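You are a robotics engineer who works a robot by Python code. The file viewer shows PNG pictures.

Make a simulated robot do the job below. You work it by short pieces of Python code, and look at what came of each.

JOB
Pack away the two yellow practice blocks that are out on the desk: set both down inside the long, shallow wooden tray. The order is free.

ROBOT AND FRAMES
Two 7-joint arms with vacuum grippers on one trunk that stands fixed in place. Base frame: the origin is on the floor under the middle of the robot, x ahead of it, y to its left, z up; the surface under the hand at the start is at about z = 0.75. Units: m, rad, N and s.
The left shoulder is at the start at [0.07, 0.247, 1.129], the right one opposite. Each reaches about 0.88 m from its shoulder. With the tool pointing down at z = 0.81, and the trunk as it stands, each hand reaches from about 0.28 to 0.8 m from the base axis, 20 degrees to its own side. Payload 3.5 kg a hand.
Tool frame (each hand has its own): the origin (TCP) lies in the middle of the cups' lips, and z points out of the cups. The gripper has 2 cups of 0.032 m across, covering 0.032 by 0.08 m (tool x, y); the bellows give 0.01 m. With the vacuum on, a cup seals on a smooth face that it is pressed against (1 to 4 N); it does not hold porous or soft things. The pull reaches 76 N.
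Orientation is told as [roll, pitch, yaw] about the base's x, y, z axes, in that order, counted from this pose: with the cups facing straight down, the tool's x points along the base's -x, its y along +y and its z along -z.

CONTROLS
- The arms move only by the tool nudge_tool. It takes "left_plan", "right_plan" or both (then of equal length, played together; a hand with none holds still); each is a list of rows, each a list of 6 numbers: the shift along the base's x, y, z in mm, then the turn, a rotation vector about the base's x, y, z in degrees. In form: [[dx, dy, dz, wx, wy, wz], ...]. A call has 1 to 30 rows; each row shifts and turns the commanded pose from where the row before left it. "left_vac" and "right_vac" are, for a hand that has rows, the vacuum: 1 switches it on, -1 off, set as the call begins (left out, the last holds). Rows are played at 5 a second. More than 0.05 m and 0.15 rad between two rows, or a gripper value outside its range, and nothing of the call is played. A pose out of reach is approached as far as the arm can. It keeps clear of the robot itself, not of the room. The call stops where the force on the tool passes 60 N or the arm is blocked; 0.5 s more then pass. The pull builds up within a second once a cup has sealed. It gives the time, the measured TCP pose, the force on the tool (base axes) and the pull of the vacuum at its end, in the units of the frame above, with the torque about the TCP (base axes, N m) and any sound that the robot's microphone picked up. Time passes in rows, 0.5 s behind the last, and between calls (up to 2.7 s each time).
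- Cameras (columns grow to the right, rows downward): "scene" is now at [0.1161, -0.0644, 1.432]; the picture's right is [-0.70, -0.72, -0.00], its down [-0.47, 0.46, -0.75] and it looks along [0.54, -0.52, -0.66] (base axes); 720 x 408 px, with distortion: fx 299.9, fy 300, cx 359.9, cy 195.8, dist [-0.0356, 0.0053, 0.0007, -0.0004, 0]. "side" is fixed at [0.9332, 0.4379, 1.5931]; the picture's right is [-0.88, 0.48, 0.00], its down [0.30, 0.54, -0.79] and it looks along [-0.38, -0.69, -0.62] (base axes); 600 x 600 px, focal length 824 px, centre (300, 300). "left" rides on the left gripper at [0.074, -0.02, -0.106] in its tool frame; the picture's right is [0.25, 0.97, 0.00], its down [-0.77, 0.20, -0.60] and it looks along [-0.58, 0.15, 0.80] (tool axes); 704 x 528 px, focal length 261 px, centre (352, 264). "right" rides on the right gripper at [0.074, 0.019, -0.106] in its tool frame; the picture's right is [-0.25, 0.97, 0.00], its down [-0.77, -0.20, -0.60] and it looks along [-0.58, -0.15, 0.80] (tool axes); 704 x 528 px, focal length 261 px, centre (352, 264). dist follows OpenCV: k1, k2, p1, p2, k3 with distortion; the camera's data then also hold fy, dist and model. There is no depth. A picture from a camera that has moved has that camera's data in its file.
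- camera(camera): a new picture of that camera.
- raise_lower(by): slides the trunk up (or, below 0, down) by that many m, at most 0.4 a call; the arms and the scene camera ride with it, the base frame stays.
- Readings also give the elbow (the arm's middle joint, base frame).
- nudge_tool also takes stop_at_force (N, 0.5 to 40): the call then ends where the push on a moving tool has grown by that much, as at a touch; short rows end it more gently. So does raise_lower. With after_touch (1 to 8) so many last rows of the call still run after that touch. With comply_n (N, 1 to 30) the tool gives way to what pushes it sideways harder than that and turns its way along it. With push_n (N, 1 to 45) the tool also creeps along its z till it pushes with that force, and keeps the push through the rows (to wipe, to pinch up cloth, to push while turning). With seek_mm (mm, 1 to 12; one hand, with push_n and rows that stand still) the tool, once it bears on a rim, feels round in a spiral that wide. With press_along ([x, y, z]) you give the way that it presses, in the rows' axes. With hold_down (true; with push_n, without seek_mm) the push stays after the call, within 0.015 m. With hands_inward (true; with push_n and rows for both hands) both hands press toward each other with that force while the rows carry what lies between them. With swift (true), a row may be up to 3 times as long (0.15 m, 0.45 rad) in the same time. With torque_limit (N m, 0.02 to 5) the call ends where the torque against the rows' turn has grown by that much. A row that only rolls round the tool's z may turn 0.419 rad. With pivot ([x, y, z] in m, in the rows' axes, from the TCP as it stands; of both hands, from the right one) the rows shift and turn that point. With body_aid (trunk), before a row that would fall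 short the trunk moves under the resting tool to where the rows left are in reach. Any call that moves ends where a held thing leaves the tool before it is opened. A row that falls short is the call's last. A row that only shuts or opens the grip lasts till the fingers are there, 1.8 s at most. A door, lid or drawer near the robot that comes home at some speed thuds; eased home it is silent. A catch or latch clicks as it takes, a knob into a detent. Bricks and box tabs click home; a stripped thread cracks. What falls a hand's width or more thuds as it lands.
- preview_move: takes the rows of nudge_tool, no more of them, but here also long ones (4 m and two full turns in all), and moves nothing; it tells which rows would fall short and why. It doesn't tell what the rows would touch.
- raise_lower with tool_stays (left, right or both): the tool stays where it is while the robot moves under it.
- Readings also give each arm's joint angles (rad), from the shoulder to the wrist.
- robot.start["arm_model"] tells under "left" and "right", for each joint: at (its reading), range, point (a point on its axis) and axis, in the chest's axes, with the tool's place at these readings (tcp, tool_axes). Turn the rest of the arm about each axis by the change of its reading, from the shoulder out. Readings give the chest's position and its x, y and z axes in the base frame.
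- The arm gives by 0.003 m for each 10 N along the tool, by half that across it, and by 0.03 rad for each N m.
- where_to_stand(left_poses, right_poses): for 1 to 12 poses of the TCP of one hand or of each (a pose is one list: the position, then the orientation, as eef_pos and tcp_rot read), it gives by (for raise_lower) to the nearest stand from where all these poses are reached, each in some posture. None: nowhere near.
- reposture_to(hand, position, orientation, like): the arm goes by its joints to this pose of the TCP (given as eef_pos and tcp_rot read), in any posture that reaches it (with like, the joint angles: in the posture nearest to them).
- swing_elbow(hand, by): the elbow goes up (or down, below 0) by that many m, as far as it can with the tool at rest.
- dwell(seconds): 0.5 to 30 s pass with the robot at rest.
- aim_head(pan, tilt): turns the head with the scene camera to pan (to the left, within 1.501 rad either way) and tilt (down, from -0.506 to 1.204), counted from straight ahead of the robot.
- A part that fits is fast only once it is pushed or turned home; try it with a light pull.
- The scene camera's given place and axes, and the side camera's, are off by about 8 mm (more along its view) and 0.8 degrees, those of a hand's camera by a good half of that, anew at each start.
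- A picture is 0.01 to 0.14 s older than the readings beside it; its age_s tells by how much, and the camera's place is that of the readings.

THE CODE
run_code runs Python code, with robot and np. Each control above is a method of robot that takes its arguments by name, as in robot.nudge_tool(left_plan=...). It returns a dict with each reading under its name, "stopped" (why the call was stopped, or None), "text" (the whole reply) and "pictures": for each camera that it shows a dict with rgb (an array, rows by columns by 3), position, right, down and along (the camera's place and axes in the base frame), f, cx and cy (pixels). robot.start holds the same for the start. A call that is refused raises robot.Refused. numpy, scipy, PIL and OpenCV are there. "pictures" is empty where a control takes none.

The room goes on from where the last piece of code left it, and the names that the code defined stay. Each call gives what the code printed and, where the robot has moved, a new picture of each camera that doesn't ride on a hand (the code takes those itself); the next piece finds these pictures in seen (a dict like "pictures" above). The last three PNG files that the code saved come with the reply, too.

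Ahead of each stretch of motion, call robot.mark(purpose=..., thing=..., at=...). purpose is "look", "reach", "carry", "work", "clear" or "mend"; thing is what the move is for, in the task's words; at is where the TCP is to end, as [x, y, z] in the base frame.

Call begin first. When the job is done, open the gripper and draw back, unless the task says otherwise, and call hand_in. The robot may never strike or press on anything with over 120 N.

Request:
begin()

```text
The code runs in /workdir/runs/start0.
clock: 0.0
left_eef_pos: [0.5259, -0.0651, 1.0851]
left_tcp_rot: [0.0, 0.001, -0.001]
left_wrist_force: [1.0, -0.9, 0.4]
left_wrist_torque: [-0.01, -0.01, 0.0]
left_pull: 0.0
left_joint angles: [2.464, -0.25, 0.81, 1.328, 0.709, -1.056, 0.147]
left_elbow: [0.3021, 0.1351, 1.3838]
right_eef_pos: [0.3807, -0.5309, 0.995]
right_tcp_rot: [-0.002, 0.0, 0.0]
right_wrist_force: [-0.5, 0.4, 0.8]
right_wrist_torque: [-0.03, -0.02, 0.0]
right_pull: 0.0
right_joint angles: [2.772, 0.316, -0.684, 2.005, -0.007, -0.654, -0.738]
right_elbow: [0.2136, -0.3747, 1.4313]
trunk travel left (down, up): [-0.625, 0.215]
chest position: [0.0009, 0.0004, 1.1293]
chest axes: [[1.0, 0.0002, -0.0001], [-0.0002, 1.0, 0.0002], [0.0001, -0.0002, 1.0]]
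head pan, tilt: [-0.771, 0.723]
at 0 s; pictures: scene, side
```

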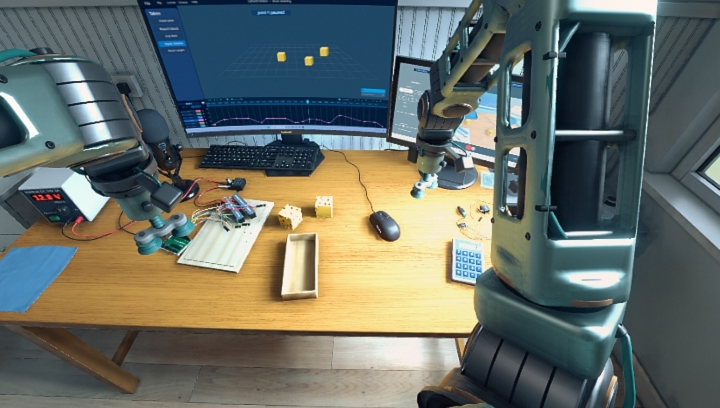

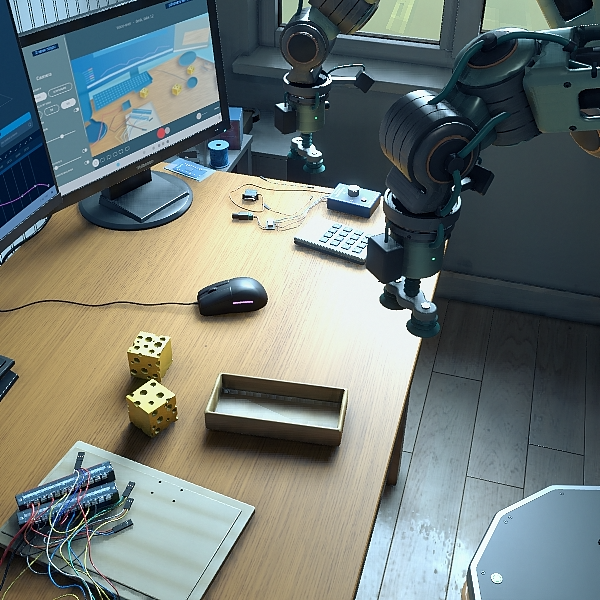

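```python
from PIL import Image
import cv2
S=robot.start
print(S.keys())
for k,p in S['pictures'].items():
    print(k,{a:b for a,b in p.items() if a!='rgb'})
def crop(p,box,sc,name):
    im=Image.fromarray(p['rgb']).crop(box); im=im.resize((im.width*sc,im.height*sc),Image.BICUBIC); im.save(name)
crop(S['pictures']['side'],(100,310,220,450),7,'a.png')
crop(S['pictures']['scene'],(260,180,350,310),8,'b.png')
print(S['arm_model'])
```

```text
dict_keys(['stopped', 'text', 'clock', 'left_eef_pos', 'left_tcp_rot', 'left_wrist_force', 'left_wrist_torque', 'left_pull', 'left_joint angles', 'left_elbow', 'right_eef_pos', 'right_tcp_rot', 'right_wrist_force', 'right_wrist_torque', 'right_pull', 'right_joint angles', 'right_elbow', 'trunk travel left (down, up)', 'chest position', 'chest axes', 'head pan, tilt', 'pictures', 'arm_model'])
scene {'position': array([ 0.1161, -0.0644,  1.432 ]), 'right': array([-6.973e-01, -7.167e-01, -1.000e-04]), 'down': array([-0.4744,  0.4616, -0.7496]), 'along': array([ 0.5373, -0.5227, -0.6619]), 'f': 299.9, 'cx': 359.9, 'cy': 195.8, 'fy': 300.0, 'dist': array([-0.0356,  0.0053,  0.0007, -0.0004,  0.    ]), 'model': 'radial', 'age_s': 0.032}
right {'position': array([ 0.3055, -0.5102,  1.0999]), 'right': array([0.2535, 0.9673, 0.0012]), 'down': array([ 0.7709, -0.2028,  0.6038]), 'along': array([ 0.5842, -0.1522, -0.7971]), 'f': 261.2, 'cx': 352.0, 'cy': 264.0, 'age_s': 0.022}
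left {'position': array([ 0.4511, -0.0832,  1.1903]), 'right': array([-0.2532,  0.9674, -0.    ]), 'down': array([0.7716, 0.2019, 0.6032]), 'along': array([ 0.5836,  0.1527, -0.7975]), 'f': 261.2, 'cx': 352.0, 'cy': 264.0, 'age_s': 0.037}
side {'position': array([0.9332, 0.4379, 1.5931]), 'right': array([-0.877 ,  0.4805,  0.    ]), 'down': array([ 0.2971,  0.5422, -0.786 ]), 'along': array([-0.3776, -0.6893, -0.6183]), 'f': 824.2, 'cx': 300.0, 'cy': 300.0, 'age_s': 0.089}
{'left': {'at': [2.4651, -0.24958, 0.80913, 1.32854, 0.7086, -1.05645, 0.14643], 'range': [[-1.15192, 2.96706], [-0.40143, 2.56563], [-2.56563, 2.56563], [0.03491, 2.51327], [-1.46608, 1.46608], [-2.00713, 2.00713], [-3.00197, 3.00197]], 'point': [[0.0698, 0.1744, 0.0], [0.0698, 0.247, 0.0], [0.1348, 0.2205, 0.081], [0.2998, 0.137, 0.2523], [0.4581, -0.0548, 0.1837], [0.525, -0.0647, 0.1455], [0.525, -0.0647, 0.0905]], 'axis': [[0.0, -1.0, 0.0002], [-0.7799, 0.0001, 0.6259], [-0.6065, 0.2469, -0.7558], [0.6712, 0.6686, -0.3202], [0.4866, -0.0715, 0.8707], [-0.1457, -0.9893, 0.0002], [-0.0002, 0.0002, 1.0]], 'slides': [False, False, False, False, False, False, False], 'tcp': [0.525, -0.0647, -0.0445], 'tool_axes': [[-1.0, -0.0002, -0.0002], [-0.0002, 1.0, -0.0002], [0.0002, -0.0002, -1.0]]}, 'right': {'at': [2.77106, 0.31556, -0.68469, 2.00591, -0.00663, -0.6538, -0.73862], 'range': [[-1.15192, 2.96706], [-0.40143, 2.56563], [-2.56563, 2.56563], [0.03491, 2.51327], [-1.46608, 1.46608], [-2.00713, 2.00713], [-3.00197, 3.00197]], 'point': [[0.0698, -0.174, 0.0001], [0.0698, -0.2465, 0.0001], [0.1067, -0.2797, 0.0951], [0.213, -0.3759, 0.3023], [0.3453, -0.4987, 0.118], [0.3802, -0.5305, 0.0564], [0.3802, -0.5305, 0.0014]], 'axis': [[0.0, -1.0, 0.0002], [0.9322, -0.0001, -0.362], [0.3441, -0.3101, 0.8862],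 [0.6766, 0.7364, -0.005], [-0.5865, 0.5347, -0.6084], [-0.6736, -0.7391, -0.0003], [0.0003, 0.0001, -1.0]], 'slides': [False, False, False, False, False, False, False], 'tcp': [0.3803, -0.5305, -0.1336], 'tool_axes': [[-1.0, 0.0004, -0.0003], [0.0004, 1.0, 0.0001], [0.0003, 0.0001, -1.0]]}}
at 0 s; pictures: a.png, b.png
```

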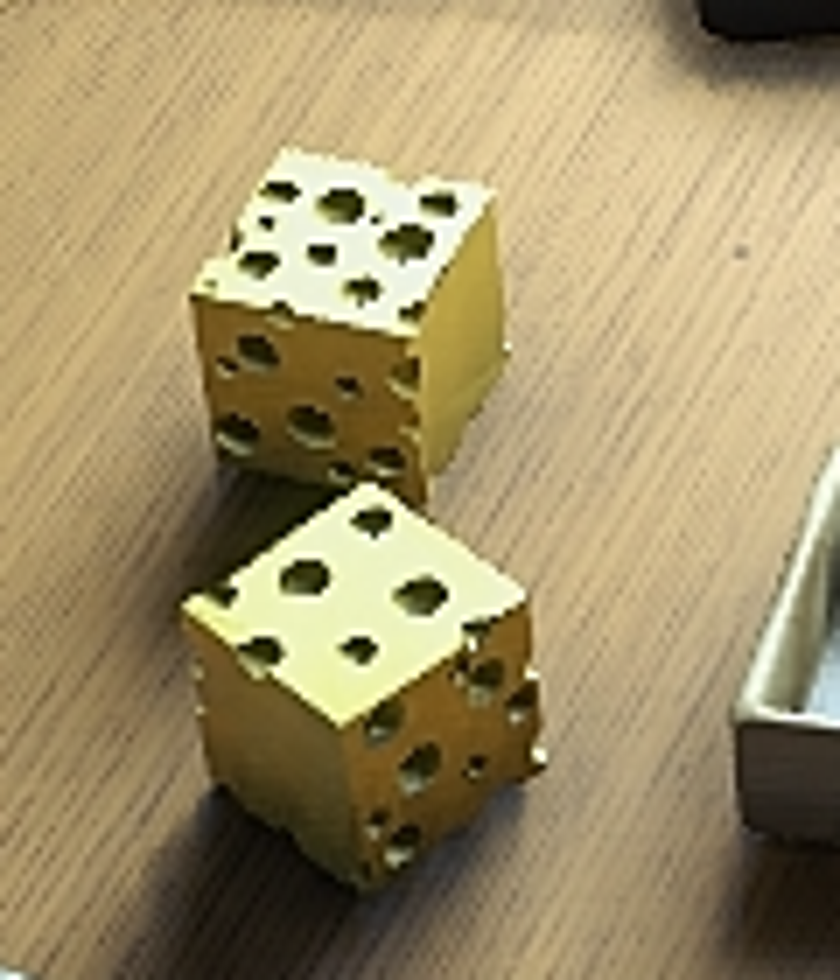

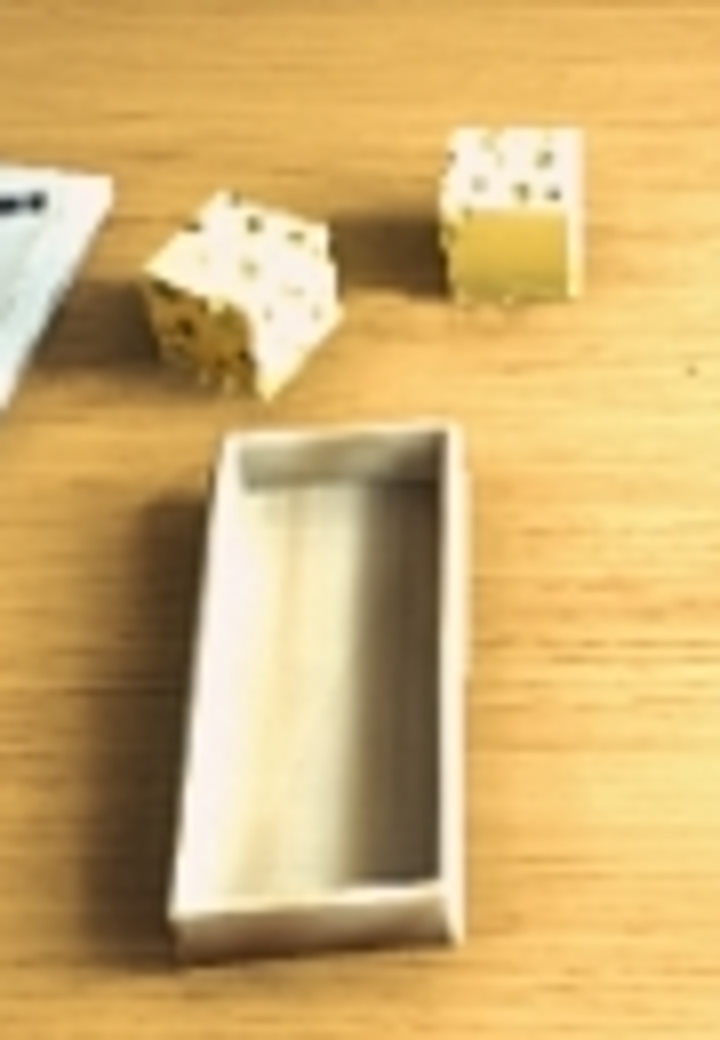

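```python
for k in ['left','right']:
    p=S['pictures'][k]
    Image.fromarray(p['rgb']).resize((1408,1056),Image.BICUBIC).save(k+'.png')
crop(S['pictures']['side'],(0,200,450,600),3,'a.png')
```

```text
at 0 s; pictures: left.png, right.png, a.png
```

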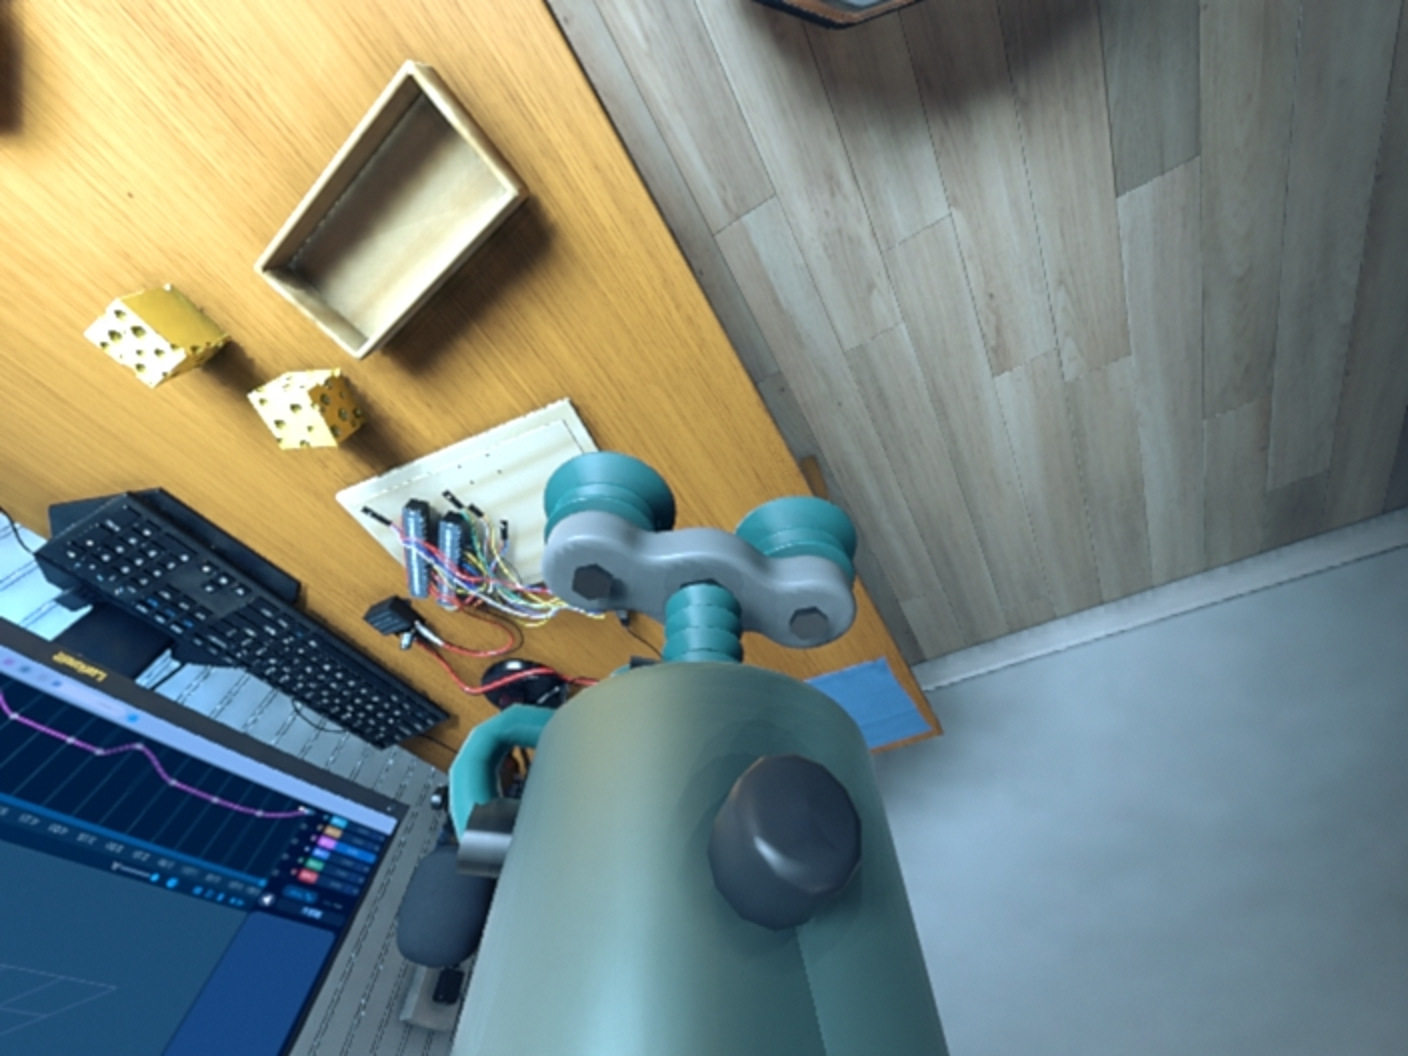

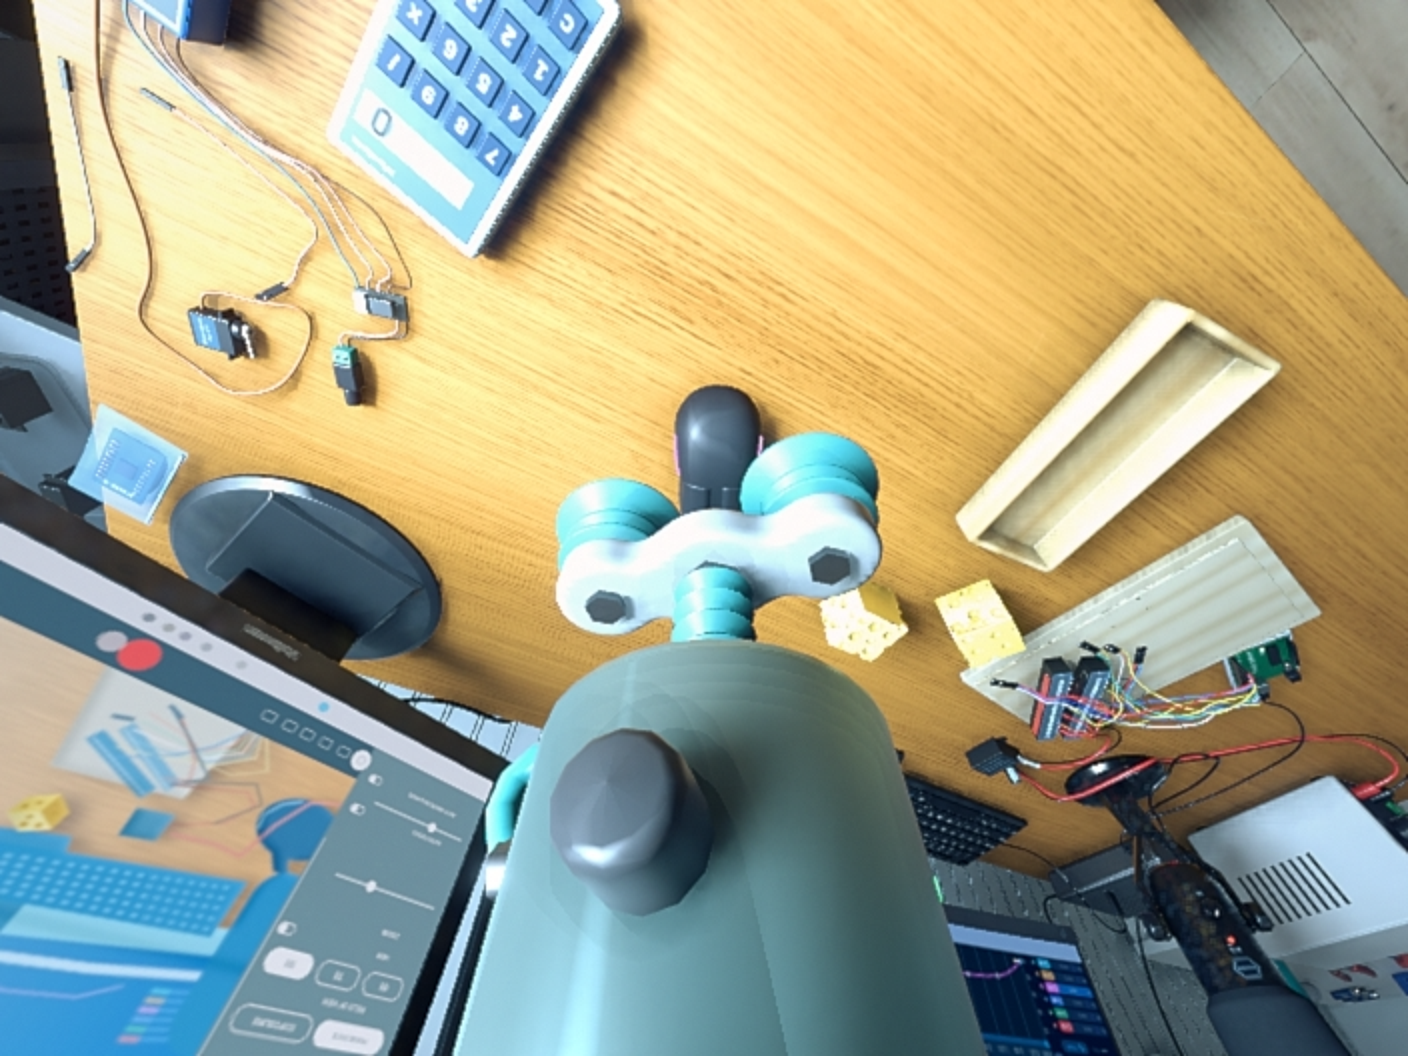

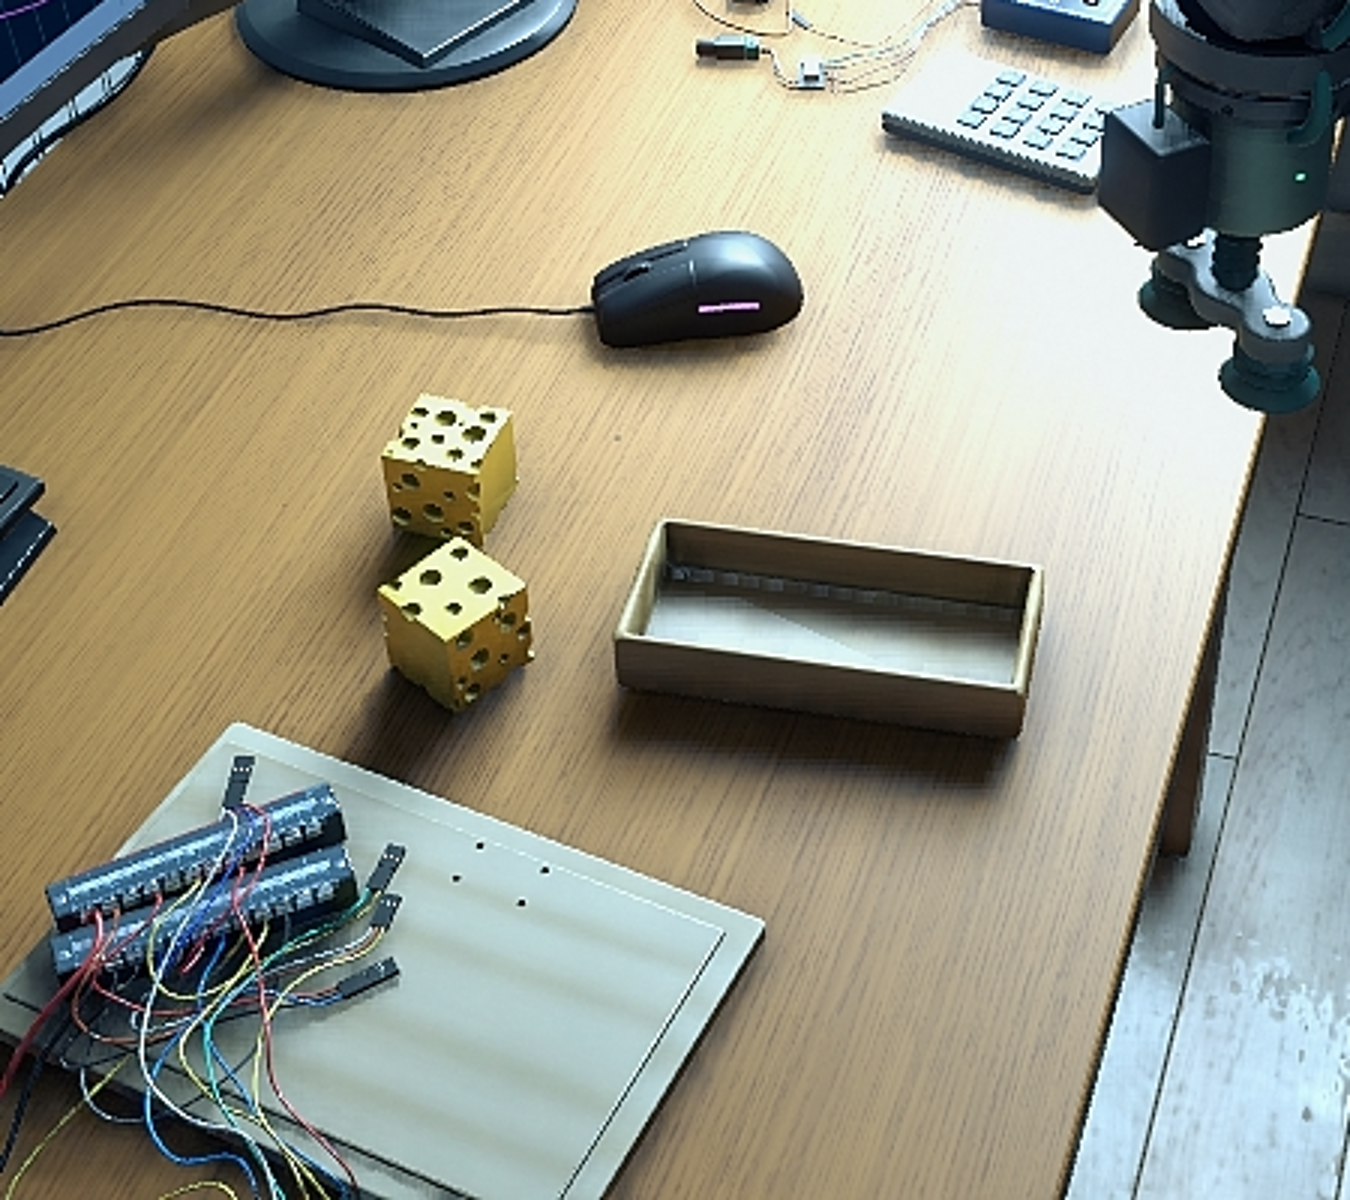

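```python
from PIL import ImageDraw
def gcrop(p,box,sc,name=None,step=10,gamma=1.0):
    a=p['rgb']
    if gamma!=1: a=(255*(a/255.)**gamma).astype(np.uint8)
    im=Image.fromarray(a).crop(box); im=im.resize((im.width*sc,im.height*sc),Image.LANCZOS)
    d=ImageDraw.Draw(im)
    for x in range((box[0]//step+1)*step,box[2],step):
        X=(x-box[0])*sc; d.line([(X,0),(X,8)],fill=(255,0,0)); d.text((X+2,8),str(x),fill=(255,0,0))
    for y in range((box[1]//step+1)*step,box[3],step):
        Y=(y-box[1])*sc; d.line([(0,Y),(8,Y)],fill=(255,0,0)); d.text((10,Y-4),str(y),fill=(255,0,0))
    if name: im.save(name)
    return im
P0=S['pictures']
gcrop(P0['left'],(30,130,200,240),8,'a.png',gamma=1.5)
gcrop(P0['right'],(400,270,530,350),10,'b.png',gamma=2.5)
gcrop(P0['scene'],(270,185,345,240),14,'c.png',gamma=2.5)
```

```text
at 0 s; pictures: a.png, b.png, c.png
```

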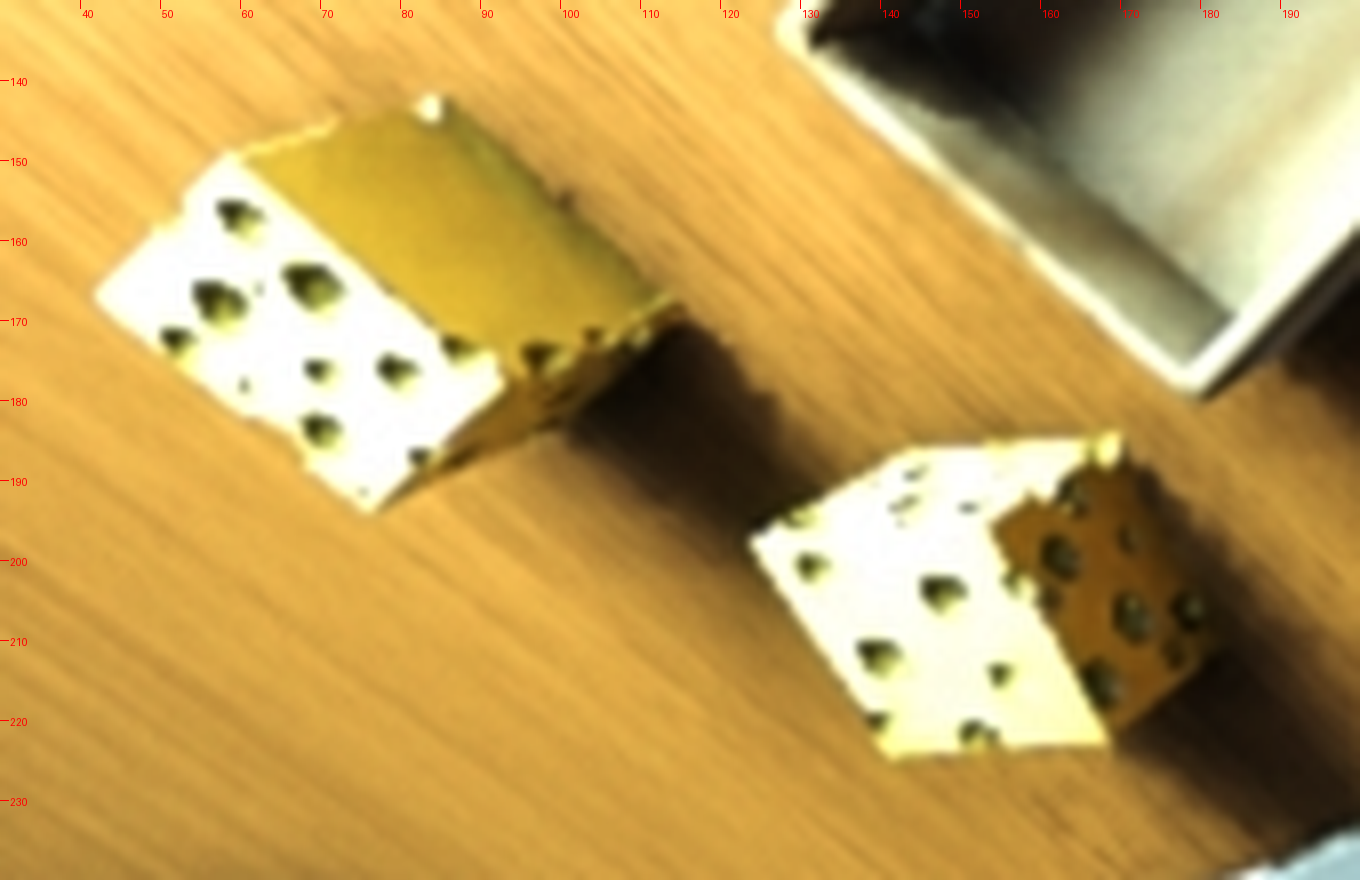

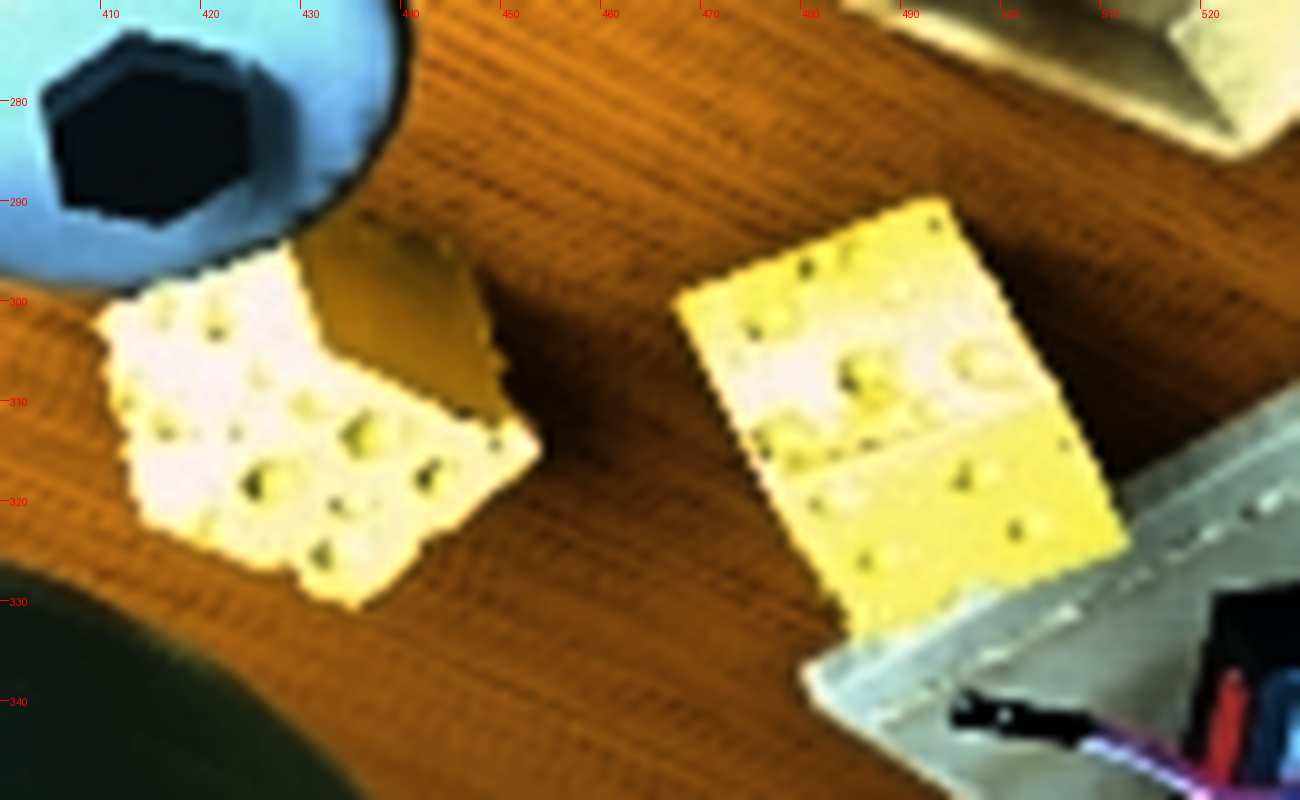

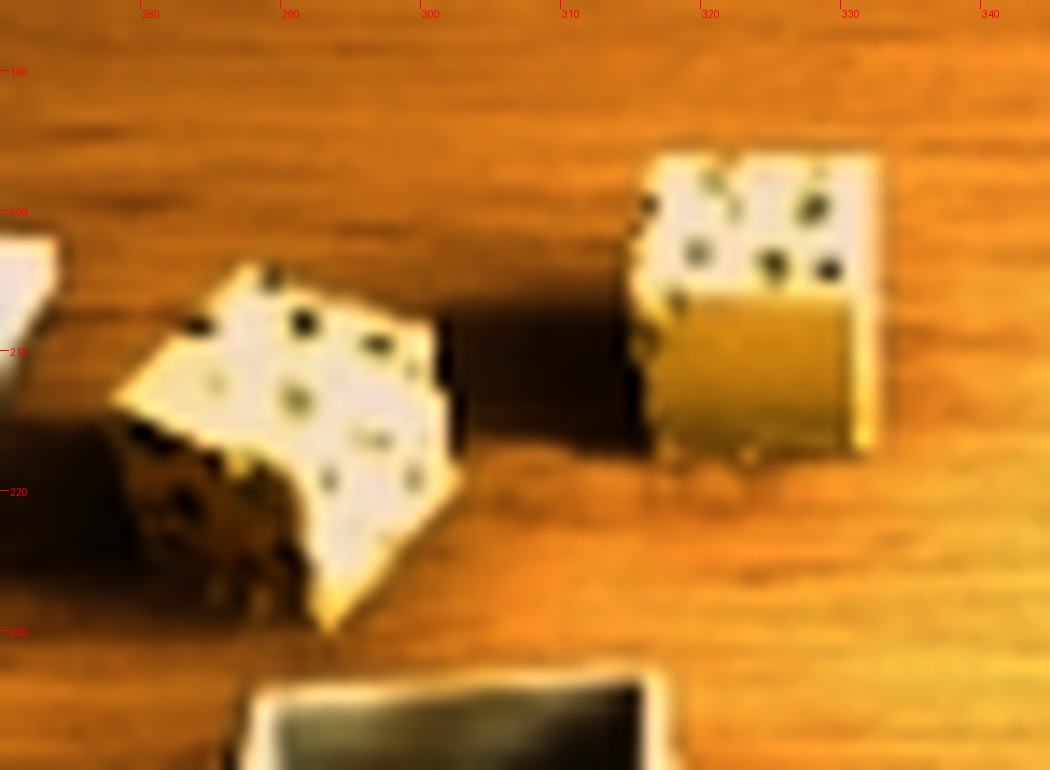

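```python
gcrop(P0['left'],(120,20,280,190),6,'a.png',gamma=1.5)
gcrop(P0['right'],(470,140,650,295),6,'b.png',gamma=2)
im1=gcrop(P0['scene'],(270,225,330,310),8,gamma=2)
im2=gcrop(P0['side'],(195,360,360,455),7,gamma=0.8)
im=Image.new('RGB',(im1.width+im2.width,max(im1.height,im2.height)));im.paste(im1,(0,0));im.paste(im2,(im1.width,0));im.save('c.png')
```

```text
at 0 s; pictures: a.png, b.png, c.png
```

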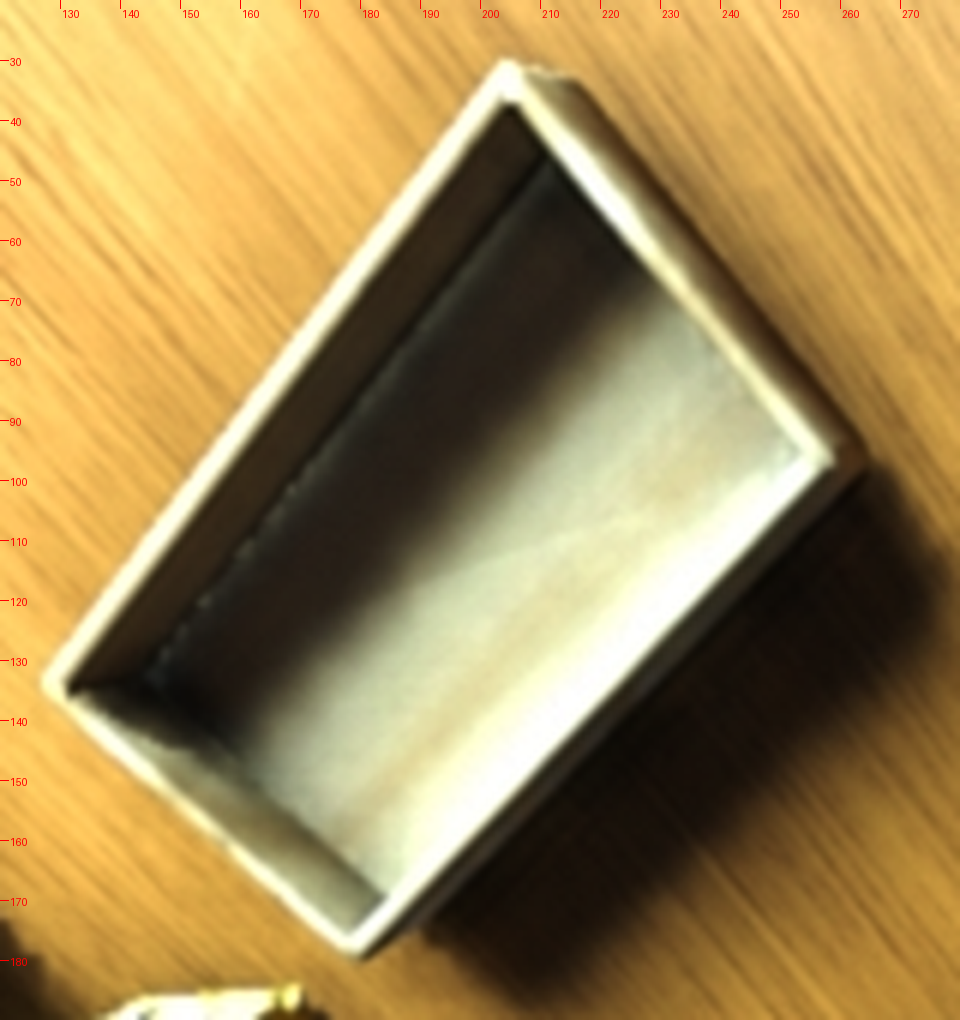

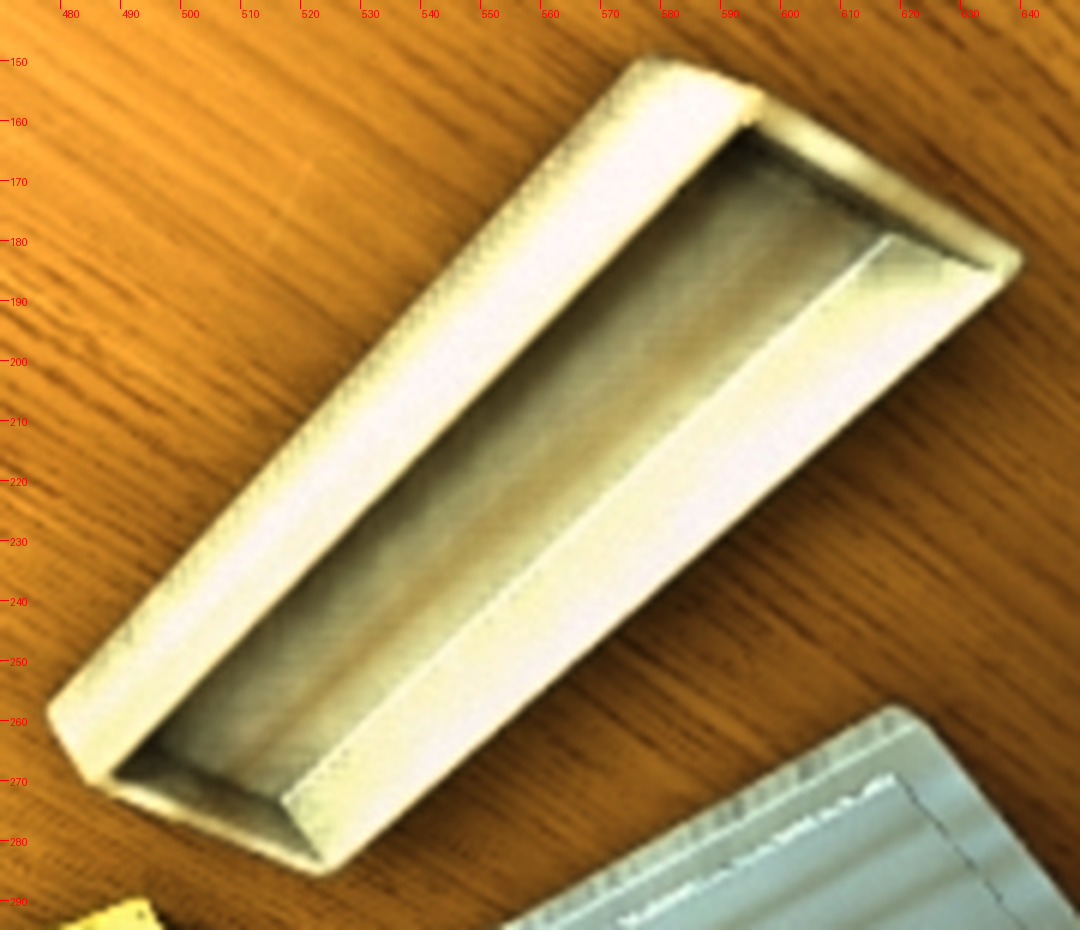

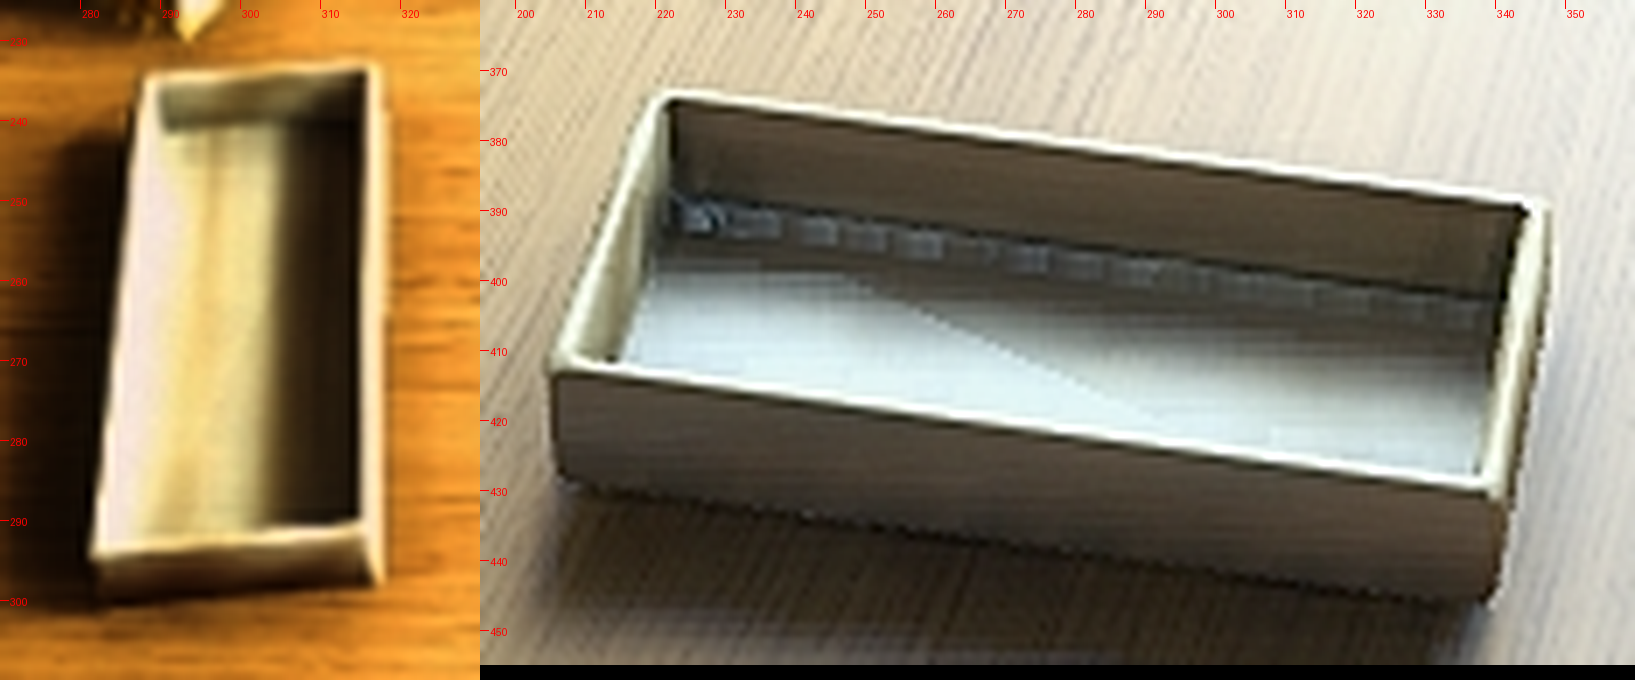

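```python
from scipy.optimize import least_squares
from scipy.spatial.transform import Rotation as Rot
def camR(p): 
    M=np.array([p['right'],p['down'],p['along']]).T
    u,s,vt=np.linalg.svd(M); return u@vt
def proj(p,X,dp=np.zeros(6)):
    R=camR(p)@Rot.from_rotvec(dp[3:]).as_matrix(); c=p['position']+camR(p)@dp[:3]
    q=(np.atleast_2d(X)-c)@R; x=q[:,0]/q[:,2]; y=q[:,1]/q[:,2]
    if 'dist' in p:
        k1,k2,p1,p2,k3=p['dist']; r2=x*x+y*y; f=1+k1*r2+k2*r2**2+k3*r2**3
        x,y=x*f+2*p1*x*y+p2*(r2+2*x*x), y*f+p1*(r2+2*y*y)+2*p2*x*y
    return np.c_[p['f']*x+p['cx'],p.get('fy',p['f'])*y+p['cy']]
def ray(p,uv,dp=np.zeros(6)):
    R=camR(p)@Rot.from_rotvec(dp[3:]).as_matrix(); c=p['position']+camR(p)@dp[:3]
    K=np.array([[p['f'],0,p['cx']],[0,p.get('fy',p['f']),p['cy']],[0,0,1]])
    n=cv2.undistortPoints(np.array([[uv]],float),K,np.array(p.get('dist',np.zeros(5)),float))[0,0]
    d=R@np.r_[n,1]; return c,d/np.linalg.norm(d)
def onz(p,uv,z,dp=np.zeros(6)):
    c,d=ray(p,uv,dp); return c+d*(z-c[2])/d[2]
def boxpt(x,y,yaw,L,W,H,z0,s):
    c,sn=np.cos(yaw),np.sin(yaw); a=s[0]*L/2;b=s[1]*W/2
    return np.array([x+c*a-sn*b,y+sn*a+c*b,z0+s[2]*H])
FL,FR,NL,NR=(1,1),(1,-1),(-1,1),(-1,-1)
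p4,p1,p2,p3=FR,NR,NL,FL  # B: local +x = smooth face
obs=[]
def add(cam,o,lst):
    for s,t,uv in lst: obs.append((cam,o,(s[0],s[1],t),uv))
add('scene','A',[(FL,1,(316.3,196)),(FR,1,(333,196)),(NR,1,(331.5,206.2)),(NL,1,(314.7,206.2)),(NL,0,(316.3,217.5)),(NR,0,(332,217.5))])
add('side','A',[(FR,1,(141,331.4)),(NR,1,(171,336.9)),(NL,1,(159.7,357.9)),(FL,1,(127.3,352)),(NR,0,(172.9,360.3)),(FL,0,(131.4,376.4)),(NL,0,(161.1,382.1))])
add('left','A',[(FR,1,(41.6,166.9)),(NR,1,(58.75,149)),(NL,1,(93.5,177.3)),(FL,1,(76.25,194.4)),(NR,0,(85,141.9)),(NL,0,(115.3,167.3))])
add('right','A',[(NR,1,(432.5,305)),(NL,1,(454.3,314.7)),(FL,1,(435.5,331)),(FR,1,(414.2,322)),(FR,0,(409.7,301.8))])
add('side','B',[(p1,1,(152.9,378.9)),(p2,1,(175.3,395.3)),(p3,1,(148.9,413.9)),(p4,1,(126,396.6)),(p2,0,(177.9,419.3)),(p3,0,(152.6,437.6)),(p4,0,(130,421.1))])
add('scene','B',[(p4,1,(287.9,203.7)),(p1,1,(301,208)),(p2,1,(291.3,218.6)),(p3,1,(277.9,213.6)),(p2,0,(293.4,230.4)),(p1,0,(303.2,219.1))])
add('left','B',[(p1,1,(123.5,197.5)),(p2,1,(153.75,195.3)),(p3,1,(169,222.8)),(p4,1,(141,225)),(p1,0,(143.1,186.3)),(p2,0,(170.3,184))])
add('right','B',[(p1,0,(467.2,300)),(p2,0,(494,289.5)),(p2,1,(506.2,310)),(p1,1,(478,318.2)),(p3,1,(513.2,324.5)),(p4,1,(486,335))])
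add('left','T',[(NR,1,(204.2,29.2)),(NL,1,(259.3,96.3)),(FL,1,(179.2,179.7)),(FR,1,(126.3,134.2))])
add('right','T',[(NL,1,(641.3,182.8)),(FL,1,(524.2,286.7)),(FR,1,(484.7,270.3)),(FR,0,(477.3,258.3)),(NR,0,(576.7,148.7))])
add('scene','T',[(FL,1,(287.9,234.1)),(FR,1,(317.5,232.5)),(NR,1,(317.3,291.9)),(NL,1,(281.3,294.8)),(NL,0,(282.3,300.6)),(NR,0,(317.9,298.4))])
add('side','T',[(FR,1,(220.3,372.6)),(NR,1,(347.9,388.6)),(NL,1,(341.1,431)),(FL,1,(205,412.4)),(FL,0,(205.9,428.3)),(NL,0,(339.6,446.1))])
cams=['scene','side','left','right']
def unpack(v):
    z0=v[0]
    O={'A':(v[1],v[2],v[3],v[4],v[4],v[4],z0),'B':(v[5],v[6],v[7],v[8],v[8],v[8],z0),'T':(*v[9:15],z0)}
    D={c:v[15+6*i:21+6*i] for i,c in enumerate(cams)}
    return O,D
def res(v):
    O,D=unpack(v); r=[]
    for cam,o,s,uv in obs: r+=list((proj(P0[cam],boxpt(*O[o],s),D[cam])[0]-uv)/0.7)
    for c in cams:
        k=1 if c in('scene','side') else .55
        r+=list(D[c][:3]/(np.array([.005,.005,.008])*k))+list(D[c][3:]/(np.radians(.5)*k))
    r.append((v[0]-.75)/.01)
    return np.array(r)
v0=np.r_[.75,.62,-.42,-.8,.05,.65,-.33,.3,.05,.5,-.27,-.8,.19,.08,.035,np.zeros(24)]
sol=least_squares(res,v0,loss='soft_l1'); O,D=unpack(sol.x)
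np.set_printoptions(precision=4,suppress=True,linewidth=150)
for k in O: print(k,np.array(O[k]),np.degrees(O[k][2]))
for c in D: print(c,D[c][:3],np.degrees(D[c][3:]))
print(np.sqrt(np.mean(res(sol.x)**2)), np.abs(res(sol.x)).max())
print(np.sqrt(np.diag(np.linalg.inv(sol.jac.T@sol.jac)))[:15])
```

```text
A [ 0.6772 -0.4617 -0.7657  0.0478  0.0478  0.0478  0.7508] -43.86870833327709
B [ 0.7139 -0.3597  0.3343  0.048   0.048   0.048   0.7508] 19.153230171064475
T [ 0.5571 -0.2852 -0.6749  0.187   0.0827  0.0306  0.7508] -38.66885813514216
scene [0.0002 0.0021 0.0076] [-0.4208  0.1972 -0.2885]
side [ 0.0004 -0.0012 -0.0059] [ 0.2235  0.6029 -0.3444]
left [ 0.0003 -0.001  -0.0025] [ 0.0179 -0.0139  0.1119]
right [0.0002 0.0011 0.0019] [-0.0421 -0.087  -0.0613]
0.5825129840386762 2.363865902377305
[0.0043 0.0039 0.0028 0.0104 0.0005 0.0039 0.0025 0.0094 0.0005 0.0032 0.0023 0.0044 0.0015 0.0008 0.0008]
at 0 s; pictures: none, as the robot has not moved
```

```python
def rect(p,dp,o,sc=10,half=0.03):
    n=int(2*half*1000*sc); g=(np.arange(n)+.5)/sc/1000-half
    a,b=np.meshgrid(g,-g) # col=local x, row=-local y
    x,y,yaw,L,W,H,z0=o; c,s=np.cos(yaw),np.sin(yaw)
    X=np.c_[(x+c*a-s*b).ravel(),(y+s*a+c*b).ravel(),np.full(n*n,z0+H)]
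    uv=proj(p,X,dp).reshape(n,n,2).astype(np.float32)-.5
    return cv2.remap(p['rgb'],uv[...,0],uv[...,1],cv2.INTER_CUBIC)
rows=[]
for o in 'AB':
    r=[]
    for c in ['side','left']:
        im=np.ascontiguousarray(rect(P0[c],D[c],O[o])); cv2.circle(im,(300,300),160,(255,0,0),1); r.append(im)
    rows.append(np.hstack(r))
Image.fromarray(np.vstack(rows)).save('a.png')
def tri(lst):
    A=np.zeros((3,3));b=np.zeros(3)
    for p,uv,dp in lst:
        c,d=ray(p,uv,dp); M=np.eye(3)-np.outer(d,d); A+=M;b+=M@c
    return np.linalg.solve(A,b)
for nm,uv in [('mon2 base',(452,178)),('mouse',(385,228)),('kbd near right',(310,176)),('board corner',(274,202)),('mon1 base',(295,165))]:
    print(nm,onz(P0['scene'],uv,.755,D['scene']))
print('mon1 lower right',tri([(P0['scene'],(386,137),D['scene']),(P0['side'],(60,203),D['side'])]))
for nm,pos in [('A',[.677,-.462]),('B',[.714,-.360])]:
  for yaw in [0,30,60]:
    y=np.radians(yaw); off=np.array([np.sin(y),-np.cos(y)])*.024
    t=np.r_[np.array(pos)-off,.797]
    d=(t-np.array(S['right_eef_pos']))*1000
    r=robot.preview_move(right_plan=[[d[0],d[1],d[2]+60,0,0,yaw],[0,0,-60,0,0,0]])
    print(nm,yaw,t,r['text'])
```

```text
mon2 base [ 0.4917 -0.8992  0.755 ]
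mouse [ 0.4972 -0.5453  0.755 ]
kbd near right [ 0.8546 -0.5362  0.755 ]
board corner [ 0.8257 -0.3675  0.755 ]
mon1 base [ 0.948  -0.5361  0.755 ]
mon1 lower right [ 0.7072 -0.7699  0.8835]
A 0 [ 0.677 -0.438  0.797] every row is in reach
A 30 [ 0.665  -0.4412  0.797 ] every row is in reach
A 60 [ 0.6562 -0.45    0.797 ] every row is in reach
B 0 [ 0.714 -0.336  0.797] every row is in reach
B 30 [ 0.702  -0.3392  0.797 ] every row is in reach
B 60 [ 0.6932 -0.348   0.797 ] every row is in reach
at 0 s; pictures: scene, side, a.png
```

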